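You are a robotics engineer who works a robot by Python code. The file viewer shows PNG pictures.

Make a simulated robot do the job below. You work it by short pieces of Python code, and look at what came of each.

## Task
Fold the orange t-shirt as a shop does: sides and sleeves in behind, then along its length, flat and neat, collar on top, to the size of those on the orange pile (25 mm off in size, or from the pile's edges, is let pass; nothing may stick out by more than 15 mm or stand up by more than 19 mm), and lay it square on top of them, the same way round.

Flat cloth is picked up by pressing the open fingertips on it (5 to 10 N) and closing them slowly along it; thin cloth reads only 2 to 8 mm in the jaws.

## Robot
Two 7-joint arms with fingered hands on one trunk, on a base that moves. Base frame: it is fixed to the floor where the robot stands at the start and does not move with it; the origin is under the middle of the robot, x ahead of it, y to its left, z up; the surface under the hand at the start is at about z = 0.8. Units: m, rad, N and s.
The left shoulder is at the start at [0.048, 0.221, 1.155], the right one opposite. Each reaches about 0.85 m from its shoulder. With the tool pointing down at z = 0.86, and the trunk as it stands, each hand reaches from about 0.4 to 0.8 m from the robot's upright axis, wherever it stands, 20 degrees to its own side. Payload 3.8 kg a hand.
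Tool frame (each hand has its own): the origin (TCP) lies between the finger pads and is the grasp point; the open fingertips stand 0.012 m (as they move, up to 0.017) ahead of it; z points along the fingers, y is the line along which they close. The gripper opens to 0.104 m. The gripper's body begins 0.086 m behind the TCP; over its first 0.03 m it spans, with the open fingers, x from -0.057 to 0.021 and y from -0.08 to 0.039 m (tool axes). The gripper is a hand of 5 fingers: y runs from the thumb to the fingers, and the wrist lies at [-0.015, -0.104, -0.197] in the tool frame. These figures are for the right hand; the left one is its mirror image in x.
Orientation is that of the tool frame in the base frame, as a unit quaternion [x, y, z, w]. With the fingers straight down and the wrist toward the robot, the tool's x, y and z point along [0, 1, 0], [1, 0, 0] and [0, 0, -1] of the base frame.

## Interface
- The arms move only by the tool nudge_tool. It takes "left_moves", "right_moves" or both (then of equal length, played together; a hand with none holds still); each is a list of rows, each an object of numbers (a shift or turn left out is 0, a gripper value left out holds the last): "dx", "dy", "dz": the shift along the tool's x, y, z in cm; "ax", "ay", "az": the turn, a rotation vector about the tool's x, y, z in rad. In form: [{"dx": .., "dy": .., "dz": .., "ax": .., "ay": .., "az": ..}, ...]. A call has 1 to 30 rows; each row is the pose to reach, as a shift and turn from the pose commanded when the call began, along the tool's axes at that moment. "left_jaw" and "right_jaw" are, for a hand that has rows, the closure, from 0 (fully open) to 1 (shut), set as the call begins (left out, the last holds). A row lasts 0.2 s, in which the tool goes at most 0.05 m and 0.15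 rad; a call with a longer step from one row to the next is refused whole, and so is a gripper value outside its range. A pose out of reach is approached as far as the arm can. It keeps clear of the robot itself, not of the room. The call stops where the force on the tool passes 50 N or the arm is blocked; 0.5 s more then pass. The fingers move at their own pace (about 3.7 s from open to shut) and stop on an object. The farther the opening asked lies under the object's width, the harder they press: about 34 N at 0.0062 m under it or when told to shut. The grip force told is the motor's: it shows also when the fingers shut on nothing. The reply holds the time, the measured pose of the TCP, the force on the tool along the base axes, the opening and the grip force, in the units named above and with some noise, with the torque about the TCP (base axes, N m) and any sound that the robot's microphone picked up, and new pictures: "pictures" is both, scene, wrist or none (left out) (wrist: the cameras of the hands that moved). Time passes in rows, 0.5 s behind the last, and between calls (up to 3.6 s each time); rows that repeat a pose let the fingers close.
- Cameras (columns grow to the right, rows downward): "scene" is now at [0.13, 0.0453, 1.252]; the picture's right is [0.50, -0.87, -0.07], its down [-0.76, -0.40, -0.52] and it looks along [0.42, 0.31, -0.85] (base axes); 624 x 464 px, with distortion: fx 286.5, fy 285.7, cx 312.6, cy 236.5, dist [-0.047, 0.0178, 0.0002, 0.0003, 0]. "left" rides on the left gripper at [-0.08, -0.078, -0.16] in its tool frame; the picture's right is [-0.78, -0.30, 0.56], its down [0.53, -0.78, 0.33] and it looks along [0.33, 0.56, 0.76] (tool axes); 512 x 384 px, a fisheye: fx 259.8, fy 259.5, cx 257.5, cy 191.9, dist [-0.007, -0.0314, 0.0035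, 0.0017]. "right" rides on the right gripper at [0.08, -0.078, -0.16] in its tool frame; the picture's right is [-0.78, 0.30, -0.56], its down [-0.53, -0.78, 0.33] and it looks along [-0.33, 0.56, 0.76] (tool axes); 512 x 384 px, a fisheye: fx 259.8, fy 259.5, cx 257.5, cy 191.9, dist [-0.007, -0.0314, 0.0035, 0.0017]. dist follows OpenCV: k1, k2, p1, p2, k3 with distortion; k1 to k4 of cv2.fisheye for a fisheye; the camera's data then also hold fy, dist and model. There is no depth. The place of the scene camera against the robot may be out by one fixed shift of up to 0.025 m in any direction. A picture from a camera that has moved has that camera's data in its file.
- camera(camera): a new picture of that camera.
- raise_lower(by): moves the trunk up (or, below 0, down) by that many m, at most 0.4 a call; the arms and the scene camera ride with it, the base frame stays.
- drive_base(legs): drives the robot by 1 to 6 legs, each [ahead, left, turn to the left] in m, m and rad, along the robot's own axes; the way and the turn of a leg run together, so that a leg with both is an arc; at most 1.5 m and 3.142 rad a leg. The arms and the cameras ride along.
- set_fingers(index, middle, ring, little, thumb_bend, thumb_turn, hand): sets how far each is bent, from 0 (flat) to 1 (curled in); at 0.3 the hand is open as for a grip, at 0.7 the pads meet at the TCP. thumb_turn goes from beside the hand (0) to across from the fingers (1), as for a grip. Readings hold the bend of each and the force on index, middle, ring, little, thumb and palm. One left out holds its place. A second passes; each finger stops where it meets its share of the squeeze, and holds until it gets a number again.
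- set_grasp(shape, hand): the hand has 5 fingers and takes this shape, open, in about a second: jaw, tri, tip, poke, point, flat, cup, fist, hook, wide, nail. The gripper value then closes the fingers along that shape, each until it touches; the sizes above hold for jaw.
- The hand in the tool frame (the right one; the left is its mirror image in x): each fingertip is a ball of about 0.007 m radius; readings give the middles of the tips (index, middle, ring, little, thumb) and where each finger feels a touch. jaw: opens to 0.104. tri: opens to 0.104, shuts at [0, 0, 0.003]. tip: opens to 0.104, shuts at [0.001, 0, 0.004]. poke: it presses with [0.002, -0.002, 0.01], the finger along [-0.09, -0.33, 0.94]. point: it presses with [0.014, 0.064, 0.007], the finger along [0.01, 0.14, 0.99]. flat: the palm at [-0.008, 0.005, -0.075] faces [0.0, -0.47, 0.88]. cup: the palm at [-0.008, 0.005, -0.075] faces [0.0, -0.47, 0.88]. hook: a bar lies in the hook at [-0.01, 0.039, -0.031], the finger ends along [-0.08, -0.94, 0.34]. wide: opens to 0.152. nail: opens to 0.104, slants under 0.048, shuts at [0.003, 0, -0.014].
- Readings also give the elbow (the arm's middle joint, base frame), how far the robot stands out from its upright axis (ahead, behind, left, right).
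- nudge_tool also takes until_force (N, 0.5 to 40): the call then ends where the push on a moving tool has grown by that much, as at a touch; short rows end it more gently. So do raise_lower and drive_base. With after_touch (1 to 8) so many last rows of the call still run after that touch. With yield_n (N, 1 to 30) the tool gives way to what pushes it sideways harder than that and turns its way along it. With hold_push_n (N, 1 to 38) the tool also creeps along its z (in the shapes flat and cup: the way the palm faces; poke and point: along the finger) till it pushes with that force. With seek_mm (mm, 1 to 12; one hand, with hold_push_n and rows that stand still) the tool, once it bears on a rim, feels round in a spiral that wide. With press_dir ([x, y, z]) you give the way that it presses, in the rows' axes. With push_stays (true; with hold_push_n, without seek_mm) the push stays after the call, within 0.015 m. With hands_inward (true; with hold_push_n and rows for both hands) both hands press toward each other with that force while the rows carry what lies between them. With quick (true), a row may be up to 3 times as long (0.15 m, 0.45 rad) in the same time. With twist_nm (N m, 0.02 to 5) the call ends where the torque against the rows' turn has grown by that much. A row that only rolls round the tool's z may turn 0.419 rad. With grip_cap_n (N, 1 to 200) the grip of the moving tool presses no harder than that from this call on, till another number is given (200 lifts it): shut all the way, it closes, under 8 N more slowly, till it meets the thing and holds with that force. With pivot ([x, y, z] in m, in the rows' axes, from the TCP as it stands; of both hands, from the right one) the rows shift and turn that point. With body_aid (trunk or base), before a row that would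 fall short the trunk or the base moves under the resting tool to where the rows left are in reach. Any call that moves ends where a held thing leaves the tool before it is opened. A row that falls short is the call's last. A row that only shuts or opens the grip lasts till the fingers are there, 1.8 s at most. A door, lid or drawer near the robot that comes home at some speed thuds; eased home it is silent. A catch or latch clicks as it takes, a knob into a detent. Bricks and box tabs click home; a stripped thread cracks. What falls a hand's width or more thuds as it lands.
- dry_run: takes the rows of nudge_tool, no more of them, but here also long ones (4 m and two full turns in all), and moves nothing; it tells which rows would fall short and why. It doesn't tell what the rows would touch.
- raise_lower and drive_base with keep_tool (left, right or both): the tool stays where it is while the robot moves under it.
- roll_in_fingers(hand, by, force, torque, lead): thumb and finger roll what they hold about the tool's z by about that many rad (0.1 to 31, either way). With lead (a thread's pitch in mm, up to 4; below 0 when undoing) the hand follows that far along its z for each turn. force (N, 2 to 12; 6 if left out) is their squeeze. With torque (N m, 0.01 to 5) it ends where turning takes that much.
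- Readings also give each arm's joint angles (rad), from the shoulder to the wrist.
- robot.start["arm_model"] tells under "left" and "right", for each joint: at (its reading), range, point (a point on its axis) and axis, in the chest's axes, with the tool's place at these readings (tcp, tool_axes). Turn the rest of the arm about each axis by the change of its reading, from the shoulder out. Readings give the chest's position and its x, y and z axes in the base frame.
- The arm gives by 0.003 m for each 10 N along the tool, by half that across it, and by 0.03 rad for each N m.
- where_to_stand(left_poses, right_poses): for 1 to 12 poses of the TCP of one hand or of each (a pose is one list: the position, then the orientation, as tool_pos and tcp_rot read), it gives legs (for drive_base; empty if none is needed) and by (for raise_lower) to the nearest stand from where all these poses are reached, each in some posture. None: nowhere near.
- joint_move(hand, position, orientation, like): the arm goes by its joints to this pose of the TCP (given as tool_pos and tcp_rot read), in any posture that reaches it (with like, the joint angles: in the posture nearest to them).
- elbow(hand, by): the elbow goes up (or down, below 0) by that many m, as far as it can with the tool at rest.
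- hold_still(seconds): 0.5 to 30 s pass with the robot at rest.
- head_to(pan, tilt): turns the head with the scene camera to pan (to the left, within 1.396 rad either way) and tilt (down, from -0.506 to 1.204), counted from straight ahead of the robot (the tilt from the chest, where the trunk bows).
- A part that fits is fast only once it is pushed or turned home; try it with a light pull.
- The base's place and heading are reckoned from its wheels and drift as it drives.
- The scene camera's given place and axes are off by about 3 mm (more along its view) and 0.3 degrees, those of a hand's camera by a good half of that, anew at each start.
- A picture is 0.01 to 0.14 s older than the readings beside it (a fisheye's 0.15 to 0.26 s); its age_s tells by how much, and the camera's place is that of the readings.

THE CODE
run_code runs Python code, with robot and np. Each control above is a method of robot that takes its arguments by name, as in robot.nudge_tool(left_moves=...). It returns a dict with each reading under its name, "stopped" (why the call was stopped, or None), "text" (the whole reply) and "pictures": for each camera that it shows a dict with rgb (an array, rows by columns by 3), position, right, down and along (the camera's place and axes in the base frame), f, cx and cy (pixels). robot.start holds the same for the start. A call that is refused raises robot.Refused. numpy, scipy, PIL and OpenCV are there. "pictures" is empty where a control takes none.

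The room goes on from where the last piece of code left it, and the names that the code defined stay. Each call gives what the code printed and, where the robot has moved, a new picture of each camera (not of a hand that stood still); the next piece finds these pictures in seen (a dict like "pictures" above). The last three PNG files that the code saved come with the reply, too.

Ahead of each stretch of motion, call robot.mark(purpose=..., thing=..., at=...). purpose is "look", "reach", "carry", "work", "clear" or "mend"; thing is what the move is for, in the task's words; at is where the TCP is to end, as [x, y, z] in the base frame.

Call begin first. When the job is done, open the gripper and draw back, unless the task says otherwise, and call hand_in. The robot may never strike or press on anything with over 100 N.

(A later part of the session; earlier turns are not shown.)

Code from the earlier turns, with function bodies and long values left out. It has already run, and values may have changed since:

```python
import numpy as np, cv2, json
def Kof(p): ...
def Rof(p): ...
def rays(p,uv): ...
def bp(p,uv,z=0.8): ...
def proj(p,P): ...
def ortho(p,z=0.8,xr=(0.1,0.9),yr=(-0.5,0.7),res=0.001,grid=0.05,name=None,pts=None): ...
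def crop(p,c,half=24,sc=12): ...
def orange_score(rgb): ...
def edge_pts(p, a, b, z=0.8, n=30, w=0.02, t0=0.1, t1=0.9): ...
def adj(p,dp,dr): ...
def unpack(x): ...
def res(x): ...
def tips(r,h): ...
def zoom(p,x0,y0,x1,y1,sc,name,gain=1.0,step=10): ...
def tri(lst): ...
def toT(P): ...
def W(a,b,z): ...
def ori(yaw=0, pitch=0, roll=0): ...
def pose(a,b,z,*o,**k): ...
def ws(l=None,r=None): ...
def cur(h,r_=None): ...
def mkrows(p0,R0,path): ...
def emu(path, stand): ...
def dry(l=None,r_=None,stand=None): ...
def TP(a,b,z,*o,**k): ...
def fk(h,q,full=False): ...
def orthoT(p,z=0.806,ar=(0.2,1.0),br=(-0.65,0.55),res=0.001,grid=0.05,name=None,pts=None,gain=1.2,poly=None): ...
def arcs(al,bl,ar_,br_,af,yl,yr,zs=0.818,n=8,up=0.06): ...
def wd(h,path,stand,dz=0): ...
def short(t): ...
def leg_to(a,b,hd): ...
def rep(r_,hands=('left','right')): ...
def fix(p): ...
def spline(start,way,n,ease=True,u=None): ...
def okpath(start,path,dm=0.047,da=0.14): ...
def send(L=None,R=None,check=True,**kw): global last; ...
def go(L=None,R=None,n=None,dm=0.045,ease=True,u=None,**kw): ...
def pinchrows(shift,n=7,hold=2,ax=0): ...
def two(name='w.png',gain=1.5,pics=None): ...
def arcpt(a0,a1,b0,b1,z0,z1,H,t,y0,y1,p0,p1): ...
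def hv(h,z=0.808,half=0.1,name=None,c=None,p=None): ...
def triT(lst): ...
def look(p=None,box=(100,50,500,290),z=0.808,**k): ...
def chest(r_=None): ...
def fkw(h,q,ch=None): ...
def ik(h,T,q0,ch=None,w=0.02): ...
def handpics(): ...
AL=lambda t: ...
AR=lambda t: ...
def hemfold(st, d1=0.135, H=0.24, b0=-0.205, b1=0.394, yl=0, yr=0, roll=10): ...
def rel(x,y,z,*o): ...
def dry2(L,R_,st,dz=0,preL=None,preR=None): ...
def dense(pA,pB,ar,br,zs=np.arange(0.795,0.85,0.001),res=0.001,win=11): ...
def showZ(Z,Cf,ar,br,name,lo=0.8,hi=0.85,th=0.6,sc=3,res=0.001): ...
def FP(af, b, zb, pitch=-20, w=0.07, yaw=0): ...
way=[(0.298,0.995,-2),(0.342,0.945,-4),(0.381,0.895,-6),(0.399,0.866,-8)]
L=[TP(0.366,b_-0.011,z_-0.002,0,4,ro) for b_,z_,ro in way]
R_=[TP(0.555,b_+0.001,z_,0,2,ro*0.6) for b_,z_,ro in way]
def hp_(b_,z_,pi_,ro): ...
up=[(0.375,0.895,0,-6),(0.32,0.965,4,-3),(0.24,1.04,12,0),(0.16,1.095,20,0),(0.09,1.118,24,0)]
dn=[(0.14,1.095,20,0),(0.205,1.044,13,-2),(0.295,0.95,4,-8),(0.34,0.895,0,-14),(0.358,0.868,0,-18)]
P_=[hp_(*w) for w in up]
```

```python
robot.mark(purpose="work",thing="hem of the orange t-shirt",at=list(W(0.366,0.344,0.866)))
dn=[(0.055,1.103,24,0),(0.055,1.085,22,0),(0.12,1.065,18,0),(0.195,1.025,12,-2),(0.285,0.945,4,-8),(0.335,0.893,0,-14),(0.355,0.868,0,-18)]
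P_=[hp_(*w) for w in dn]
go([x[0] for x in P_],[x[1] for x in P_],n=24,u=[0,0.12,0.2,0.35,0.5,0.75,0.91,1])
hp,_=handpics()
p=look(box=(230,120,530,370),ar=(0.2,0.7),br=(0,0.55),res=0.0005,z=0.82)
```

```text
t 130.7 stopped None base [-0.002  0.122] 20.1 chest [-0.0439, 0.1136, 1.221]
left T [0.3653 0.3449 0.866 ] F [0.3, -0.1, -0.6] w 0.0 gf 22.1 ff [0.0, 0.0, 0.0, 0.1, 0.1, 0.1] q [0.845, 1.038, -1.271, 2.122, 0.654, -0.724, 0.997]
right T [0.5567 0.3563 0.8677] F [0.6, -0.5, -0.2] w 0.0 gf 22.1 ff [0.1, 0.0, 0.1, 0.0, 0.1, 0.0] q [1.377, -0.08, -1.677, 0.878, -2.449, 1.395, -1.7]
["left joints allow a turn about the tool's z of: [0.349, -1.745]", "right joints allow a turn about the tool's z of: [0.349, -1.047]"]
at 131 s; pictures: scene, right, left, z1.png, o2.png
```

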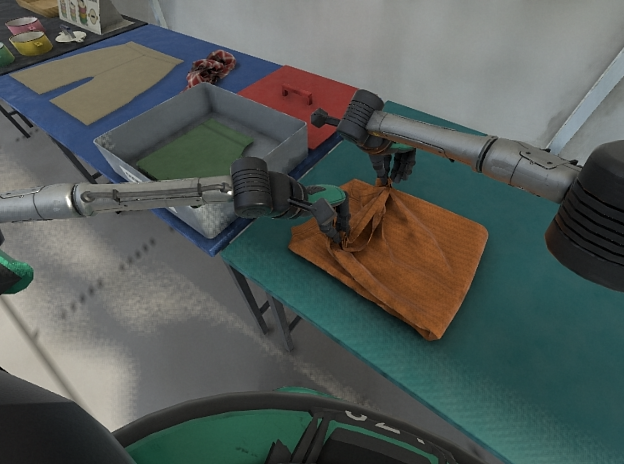

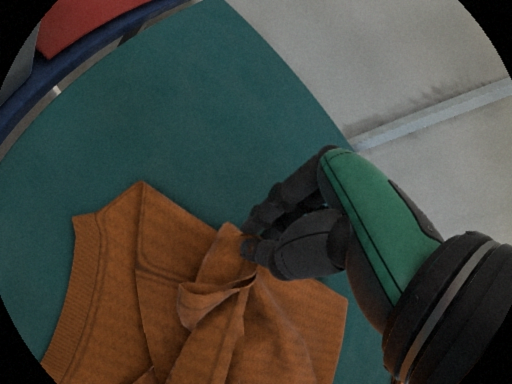

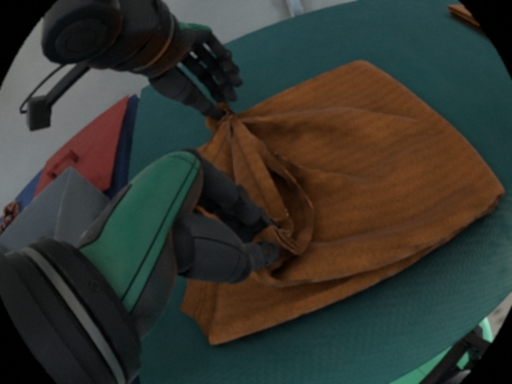

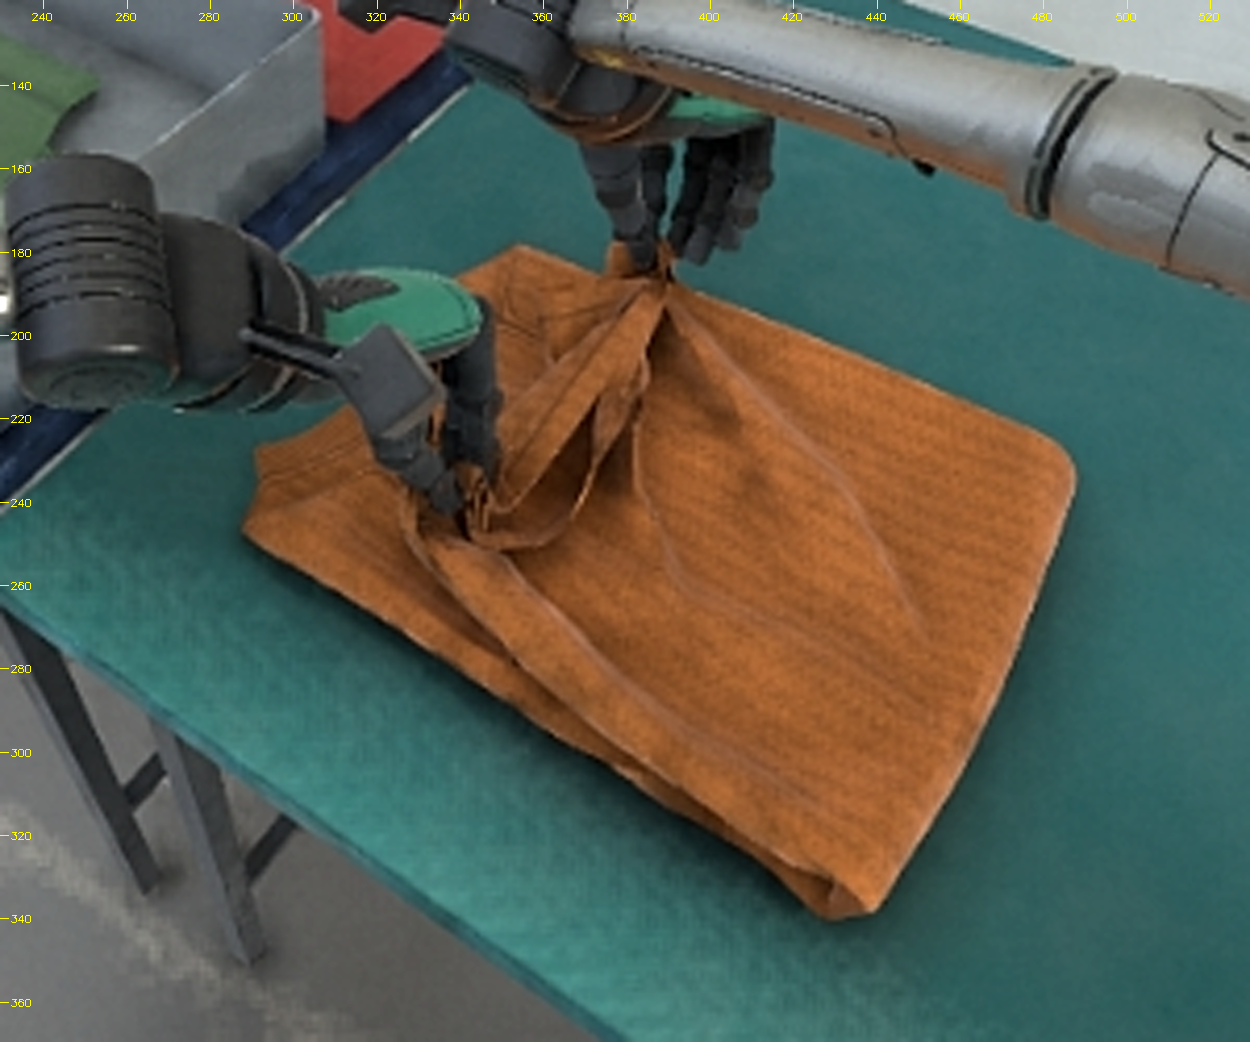

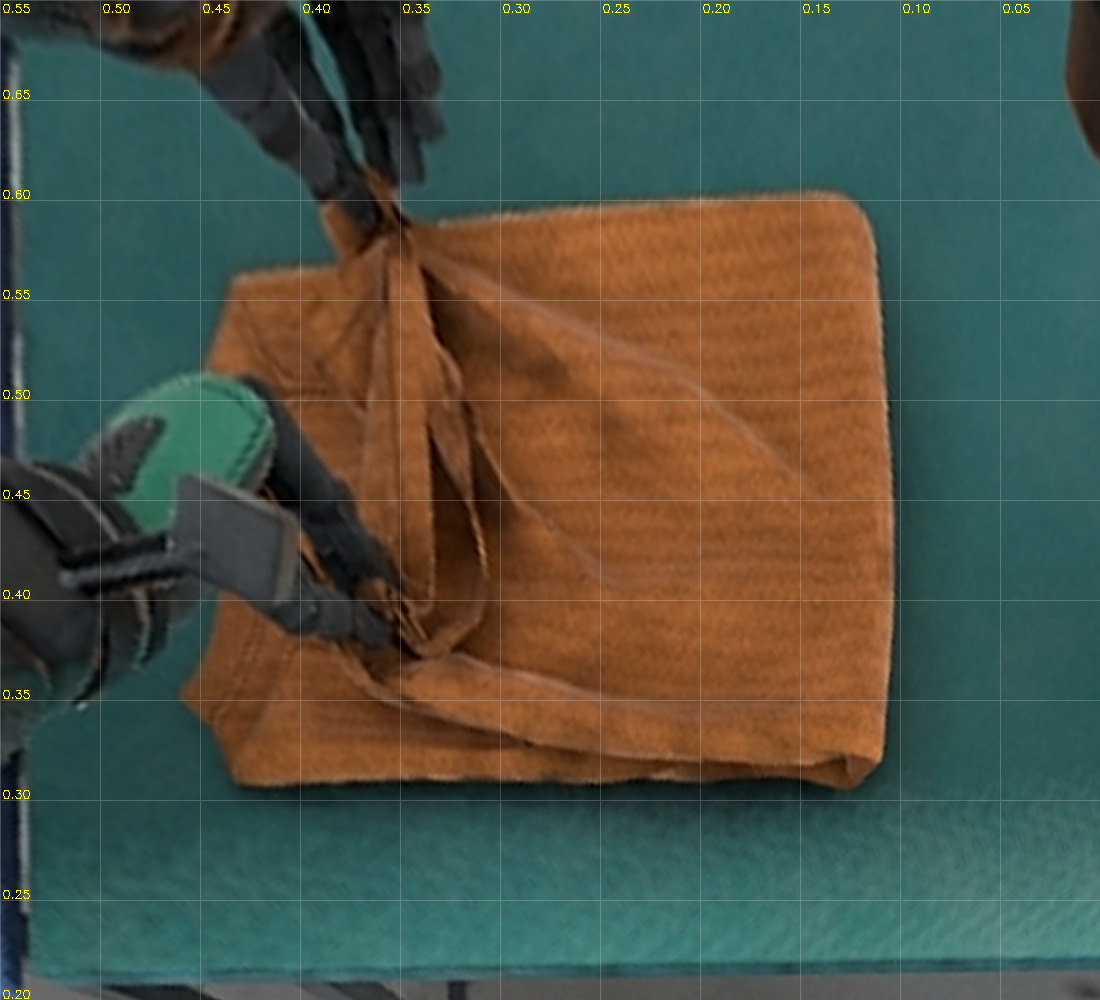

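```python
robot.mark(purpose="clear",thing="hem of the orange t-shirt",at=list(W(0.34,0.37,0.93)))
L=[TP(0.365,0.347,0.861,0,4,-20),TP(0.363,0.350,0.856,0,4,-22),TP(0.359,0.354,0.853,0,3,-23),TP(0.354,0.360,0.852,0,2,-24),TP(0.348,0.368,0.852,0,1,-24),TP(0.342,0.378,0.853,0,0,-24),TP(0.337,0.389,0.856,0,0,-22),TP(0.334,0.398,0.866,0,0,-18),TP(0.333,0.40,0.888,0,0,-13),TP(0.333,0.39,0.915,0,0,-8),TP(0.335,0.37,0.935,0,0,-3)]
R_=[TP(0.556,0.359,0.863,0,2,-12),TP(0.557,0.362,0.858,0,2,-13),TP(0.559,0.366,0.855,0,2,-13),TP(0.562,0.372,0.854,0,3,-12),TP(0.565,0.379,0.854,0,4,-11),TP(0.568,0.387,0.855,0,5,-9),TP(0.570,0.395,0.858,0,6,-7),TP(0.571,0.40,0.868,0,6,-5),TP(0.571,0.40,0.89,0,6,-2),TP(0.57,0.385,0.917,0,5,0),TP(0.568,0.36,0.937,0,4,0)]
send(L,R_,left_jaw=0.62,right_jaw=0.62)
hp,_=handpics()
p=look(box=(230,120,530,370),ar=(0.2,0.7),br=(0,0.55),res=0.0005,z=0.83)
```

```text
t 133.7 stopped None base [-0.002  0.122] 20.2 chest [-0.0445, 0.1147, 1.2212]
left T [0.3346 0.3712 0.935 ] F [0.5, 0.2, -0.6] w 0.0407 gf 0.1 ff [0.1, 0.1, 0.0, 0.1, 0.1, 0.1] q [1.058, 1.1, -1.274, 2.335, 0.747, -1.129, 0.963]
right T [0.5682 0.3618 0.9372] F [0.3, 0.1, 0.0] w 0.0398 gf 0.0 ff [0.0, 0.1, 0.0, 0.0, 0.0, 0.0] q [1.461, 0.101, -1.585, 1.159, -2.443, 1.398, -1.616]
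["left joints allow a turn about the tool's z of: [2.443, -1.92]", "right joints allow a turn about the tool's z of: [0.698, -1.047]"]
at 134 s; pictures: scene, right, left, z1.png, o2.png
```

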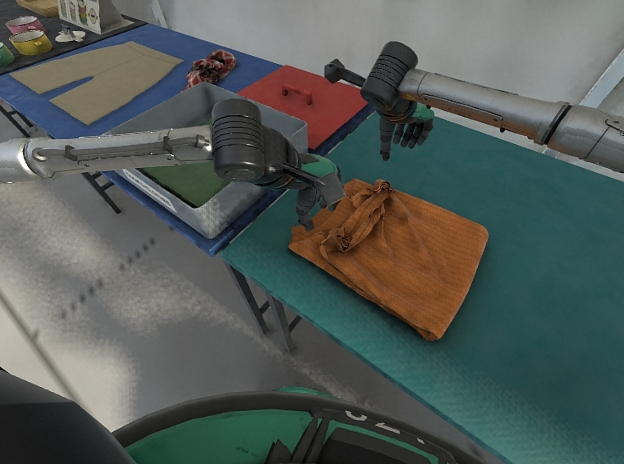

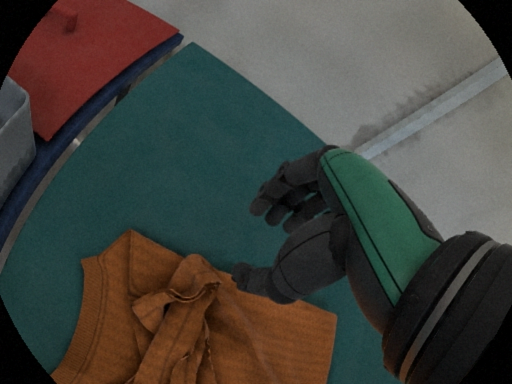

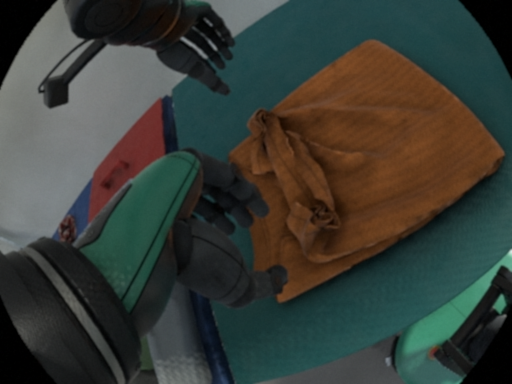

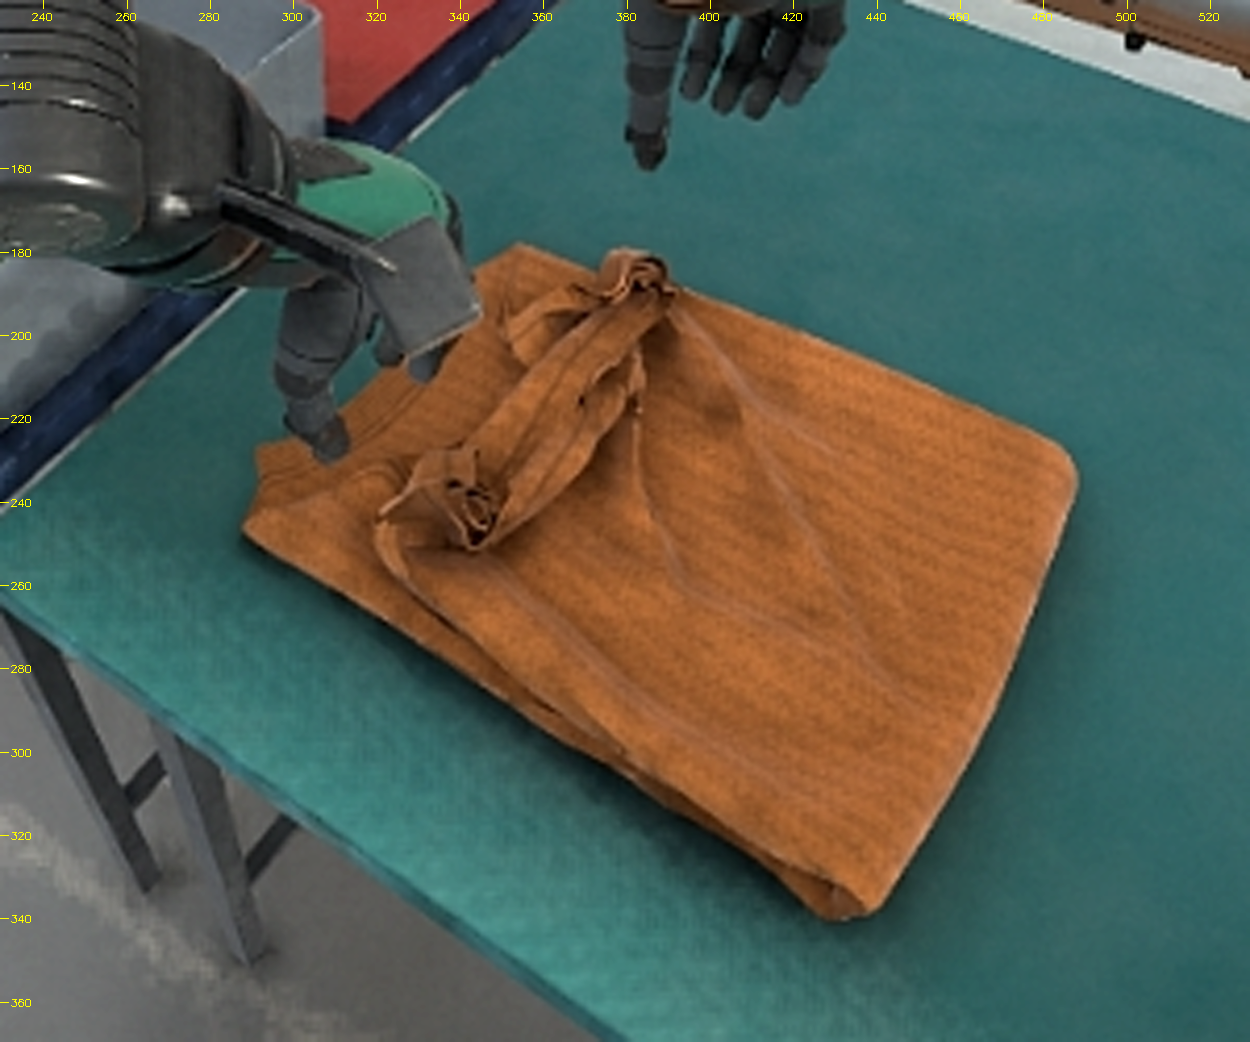

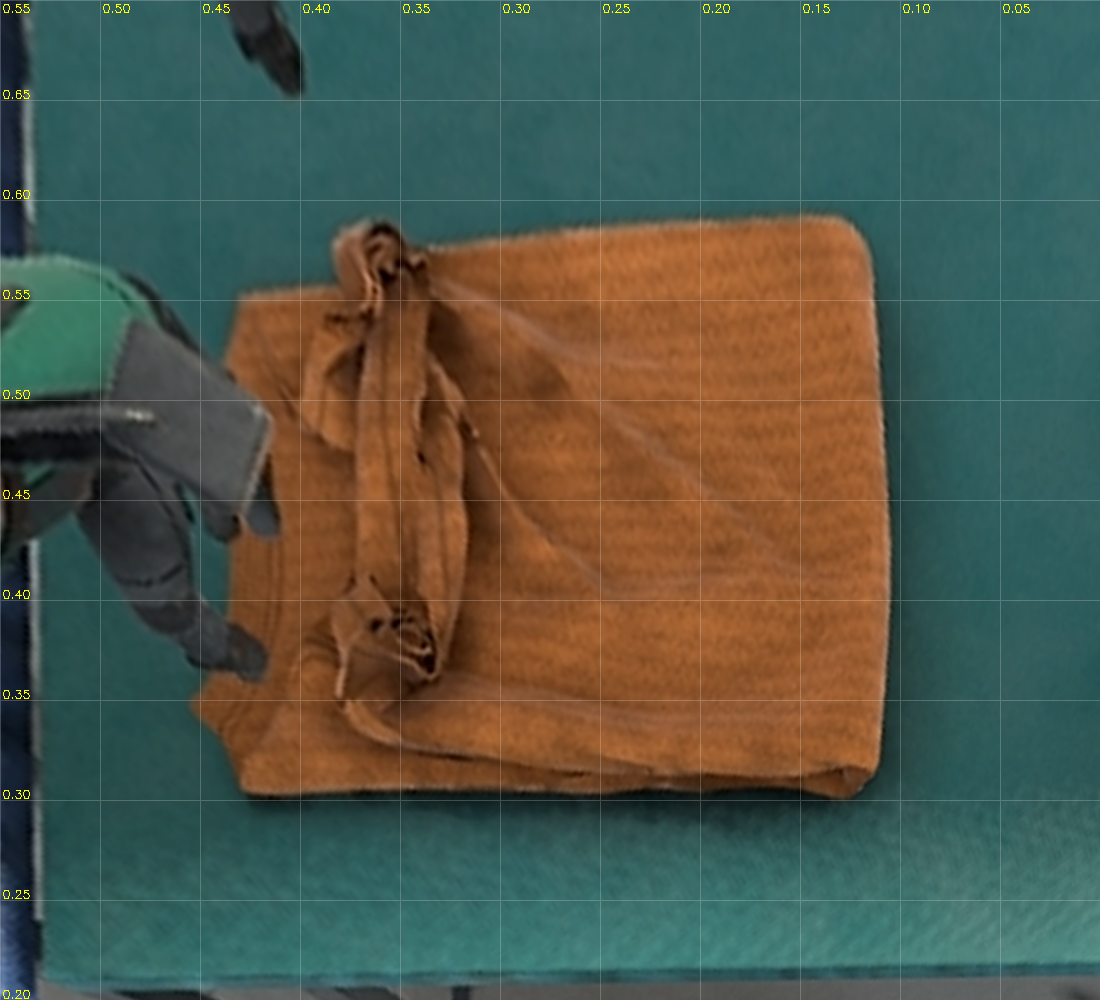

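```python
zoom(hp['left'],230,80,400,310,5,'z1.png',1.8,20)
zoom(hp['right'],90,220,300,384,5,'z2.png',1.8,20)
fp=fix(p)
Z,Cf=dense(fp,hp['left'],(0.28,0.62),(0.08,0.48),zs=np.arange(0.795,0.885,0.001),win=14); showZ(Z,Cf,(0.28,0.62),(0.08,0.48),'d.png',hi=0.88,th=0.5)
```

```text
at 134 s; pictures: z1.png, z2.png, d.png
```

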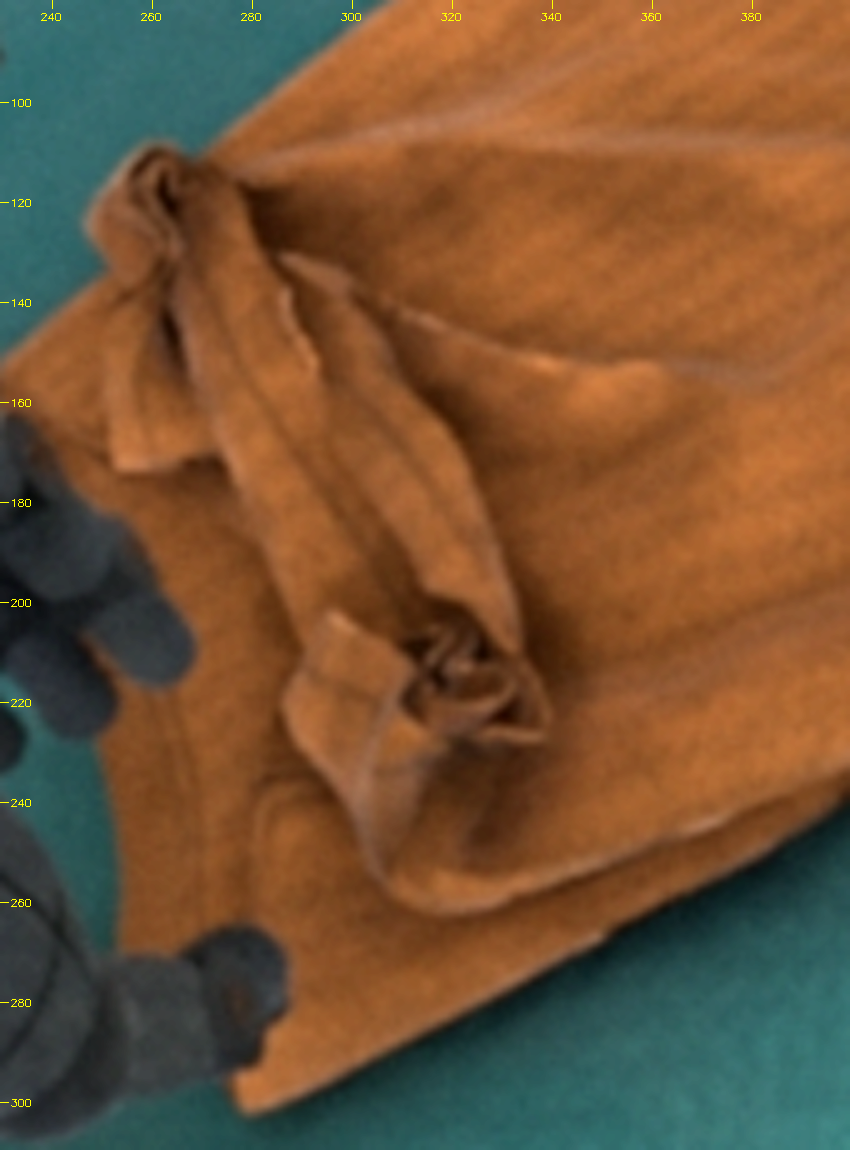

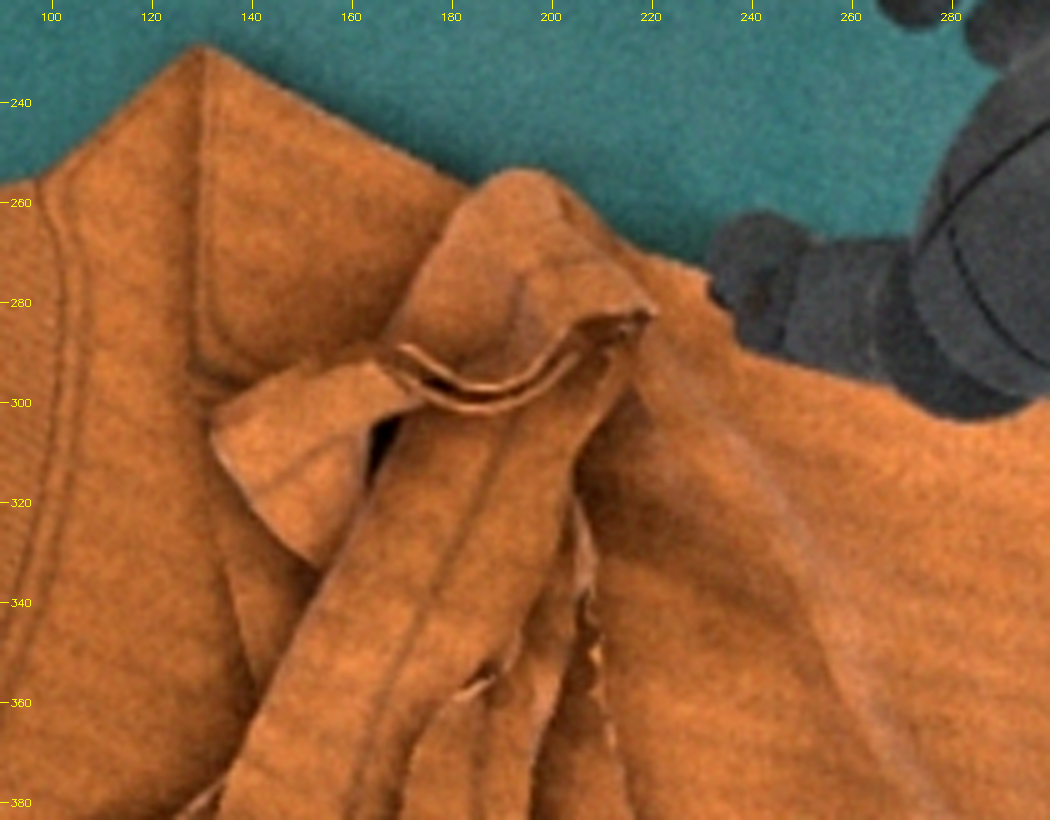

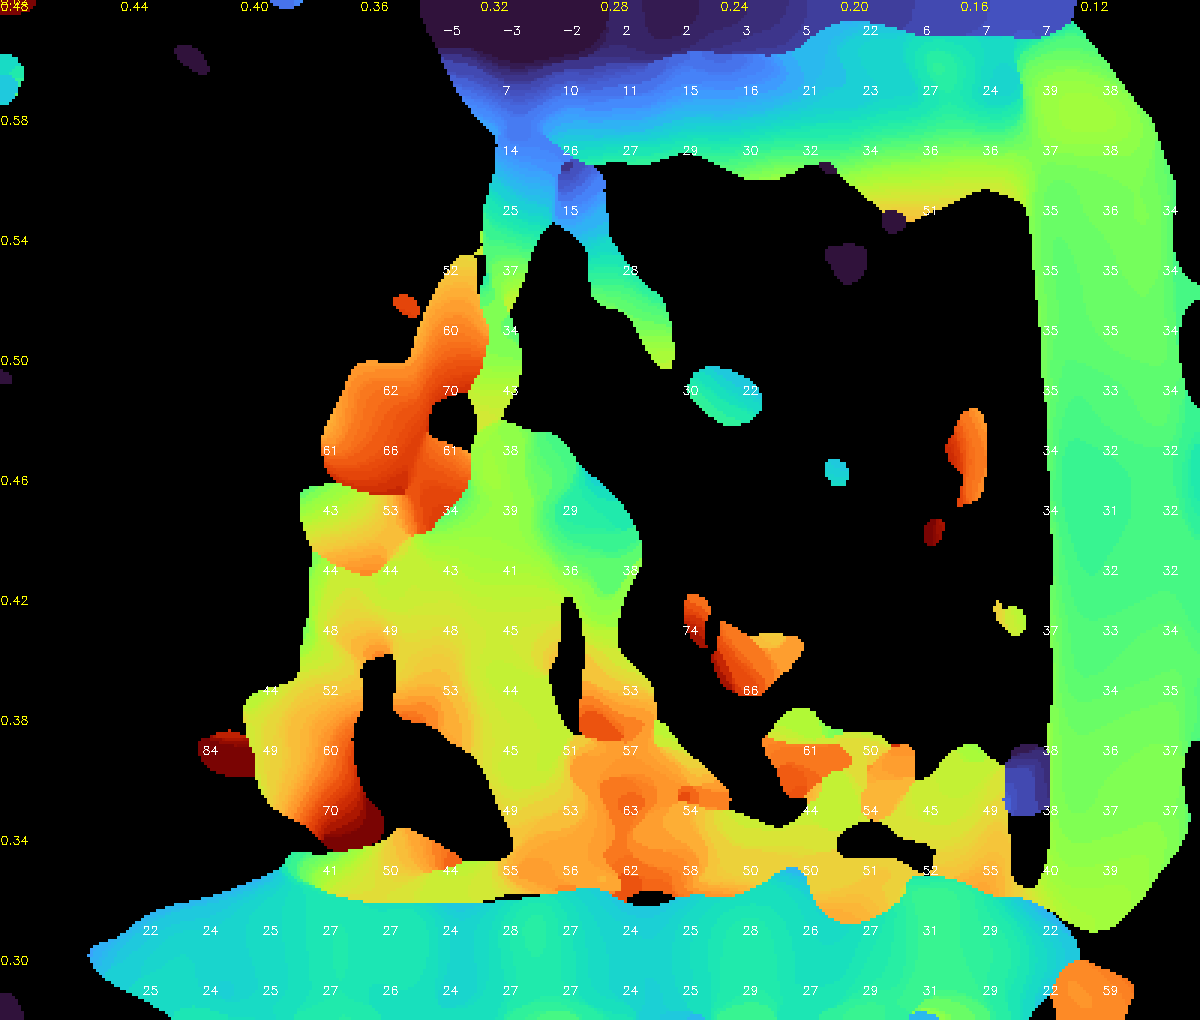

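```python
robot.mark(purpose="mend",thing="turned-back hem of the orange t-shirt",at=list(W(0.368,0.31,0.86)))
L1=[FP(0.365,0.32,0.90,-8,0.06,-35),FP(0.369,0.29,0.865,-18,0.07,-70)]
R1=[TP(0.535,0.30,0.91,0,2,2),TP(0.52,0.28,0.875,0,0,3)]
L2=[FP(a,b,z_,-20,0.07,-75) for a,b,z_ in [(0.369,0.289,0.848),(0.369,0.292,0.834),(0.368,0.301,0.827),(0.366,0.314,0.825),(0.363,0.328,0.824),(0.360,0.342,0.824),(0.356,0.356,0.823),(0.352,0.370,0.823),(0.348,0.384,0.822),(0.344,0.398,0.822),(0.340,0.412,0.823),(0.336,0.425,0.827),(0.333,0.435,0.84),(0.332,0.436,0.862),(0.334,0.428,0.888)]]
R2=[TP(a,b,z_+0.011,0,pi_,ro) for a,b,z_,pi_,ro in [(0.52,0.279,0.846,0,3),(0.52,0.282,0.832,0,3),(0.52,0.291,0.824,0,3),(0.521,0.304,0.822,0,3),(0.523,0.319,0.822,0,3),(0.525,0.334,0.822,0,4),(0.527,0.349,0.822,0,4),(0.529,0.364,0.822,0,5),(0.531,0.379,0.822,0,5),(0.533,0.394,0.822,0,6),(0.535,0.408,0.823,1,6),(0.537,0.421,0.827,1,7),(0.538,0.43,0.84,2,7),(0.538,0.43,0.862,2,7),(0.538,0.42,0.888,2,7)]]
print(short(dry(L1+L2,R1+R2)))
```

```text
every row is in reach
at 134 s; pictures: scene
```

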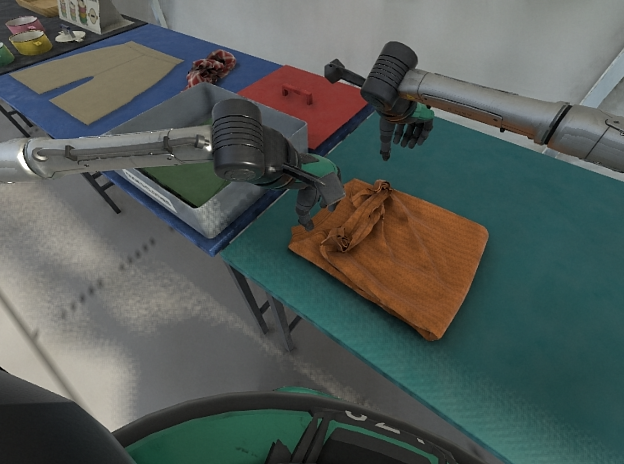

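```python
go(L1,[TP(0.585,0.29,0.925,0,-6,0),TP(0.59,0.24,0.90,0,-12,0)],n=13,left_jaw=0.33)
send(L2,None)
hp,_=handpics()
p=look(box=(230,120,530,370),ar=(0.2,0.7),br=(0,0.55),res=0.0005,z=0.83)
```

```text
t 136.8 stopped None base [-0.002  0.122] 20.1 chest [-0.044, 0.1139, 1.2215]
left T [0.3566 0.3254 0.8888] F [0.1, 0.0, -0.4] w 0.067 gf 0.0 ff [0.1, 0.1, 0.1, 0.0, 0.1, 0.0] q [1.237, 0.695, -1.419, 1.836, 1.4, -1.244, -0.482]
right T [0.5899 0.2387 0.8998] F [0.2, 0.2, -0.2] w 0.0398 gf 0.0 ff [0.0, 0.0, 0.0, 0.1, 0.0, 0.0] q [1.4, 0.445, -1.511, 1.304, -2.192, 1.332, -1.852]
["left joints allow a turn about the tool's z of: [1.745, -3.142]", "right joints allow a turn about the tool's z of: [1.047, -0.873]"]
t 140.1 stopped None base [-0.002  0.122] 20.1 chest [-0.0441, 0.1135, 1.2222]
left T [0.3234 0.4654 0.9139] F [0.2, 0.1, -0.6] w 0.0671 gf 0.0 ff [0.0, 0.0, 0.0, 0.1, 0.0, 0.0] q [1.246, 1.019, -1.339, 1.861, 1.564, -1.326, -0.878]
["left joints allow a turn about the tool's z of: [2.443, -2.269]"]
at 140 s; pictures: scene, right, left, z1.png, o2.png
```

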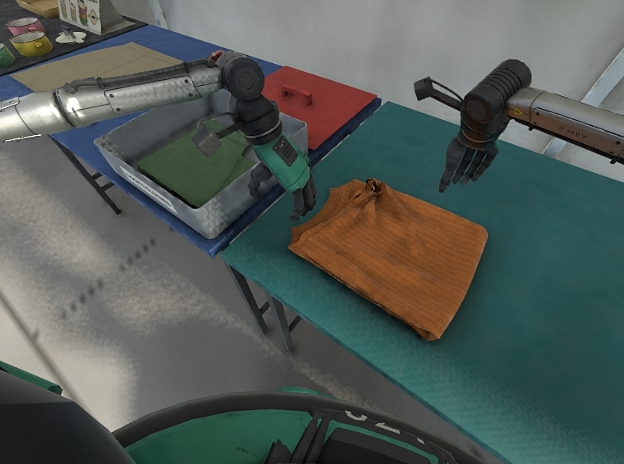

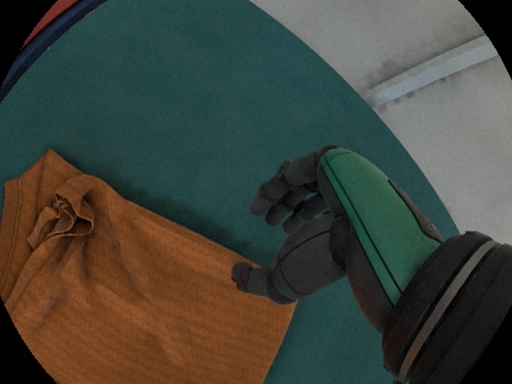

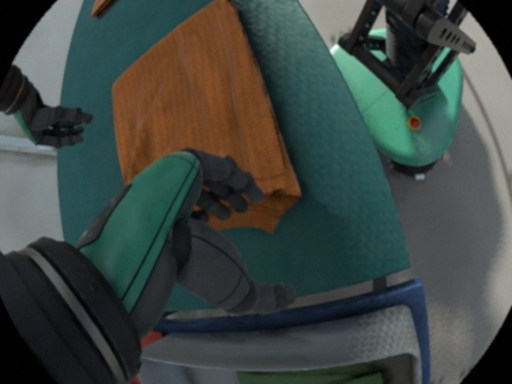

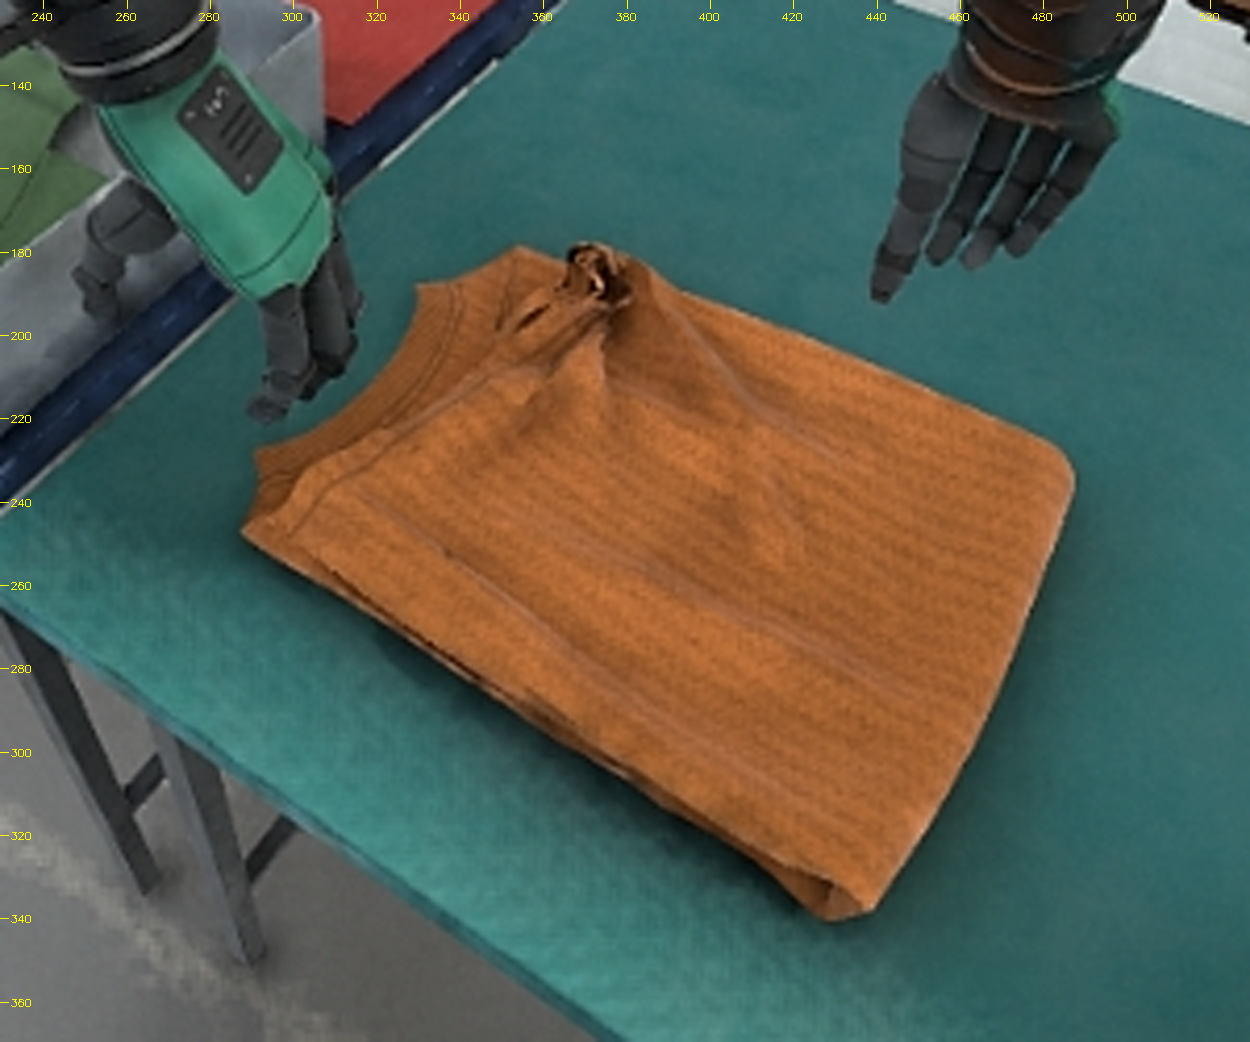

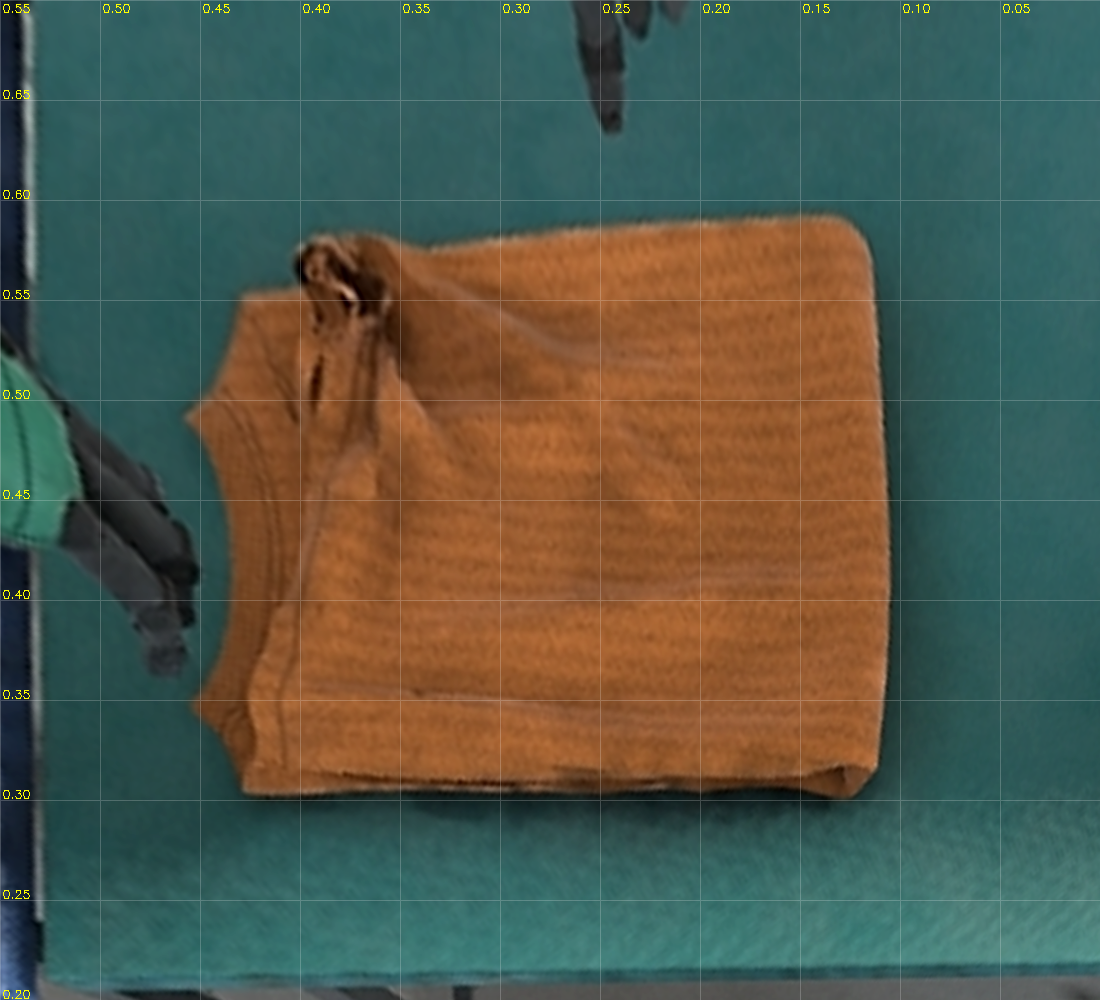

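```python
robot.mark(purpose="mend",thing="far hem corner of the orange t-shirt",at=list(W(0.555,0.43,0.9)))
go([TP(0.31,0.36,0.93,-45,-10),TP(0.29,0.2,0.93,-5,0)],[TP(0.55,0.28,0.895,0,-5,2),TP(0.534,0.305,0.868,0,0,4)],n=12,left_jaw=0.6,right_jaw=0.77)
R2=[TP(a,b,z_+0.011,0,pi_,ro) for a,b,z_,pi_,ro in [(0.534,0.308,0.843,0,4),(0.534,0.313,0.831,0,4),(0.535,0.323,0.824,0,5),(0.536,0.336,0.822,0,5),(0.538,0.350,0.822,0,6),(0.540,0.364,0.821,0,6),(0.542,0.378,0.821,0,7),(0.544,0.392,0.821,0,8),(0.546,0.406,0.821,1,9),(0.548,0.420,0.821,1,10),(0.550,0.433,0.823,2,11),(0.552,0.444,0.829,2,12),(0.553,0.449,0.843,3,12),(0.553,0.445,0.865,3,12),(0.555,0.425,0.89,3,11),(0.56,0.39,0.91,2,8),(0.567,0.35,0.92,1,5)]]
send(None,R2)
hp,_=handpics()
p=look(box=(230,120,530,370),ar=(0.2,0.7),br=(0,0.55),res=0.0005,z=0.83)
```

```text
t 143.1 stopped None base [-0.002  0.122] 20.1 chest [-0.0445, 0.1138, 1.2221]
left T [0.2904 0.1997 0.93  ] F [0.0, 0.2, -0.5] w 0.0413 gf 0.1 ff [0.0, 0.0, 0.0, 0.1, 0.0, 0.1] q [1.068, 0.553, -1.487, 2.395, 0.45, -1.583, 1.26]
right T [0.5336 0.3057 0.8679] F [0.3, -0.6, -0.1] w 0.0245 gf 0.0 ff [0.0, 0.1, 0.0, 0.0, 0.1, 0.0] q [1.335, 0.339, -1.623, 1.457, -2.506, 1.328, -1.466]
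["left joints allow a turn about the tool's z of: [2.443, -0.524]", "right joints allow a turn about the tool's z of: [1.222, -1.047]"]
t 147.0 stopped None base [-0.003  0.122] 20.2 chest [-0.0439, 0.1131, 1.2221]
right T [0.5672 0.3497 0.9313] F [0.2, -0.2, -0.3] w 0.0245 gf 0.1 ff [0.0, 0.0, 0.0, 0.0, 0.0, 0.0] q [1.421, 0.201, -1.539, 1.257, -2.435, 1.34, -1.588]
["right joints allow a turn about the tool's z of: [0.873, -1.047]"]
at 147 s; pictures: scene, right, left, z1.png, o2.png
```

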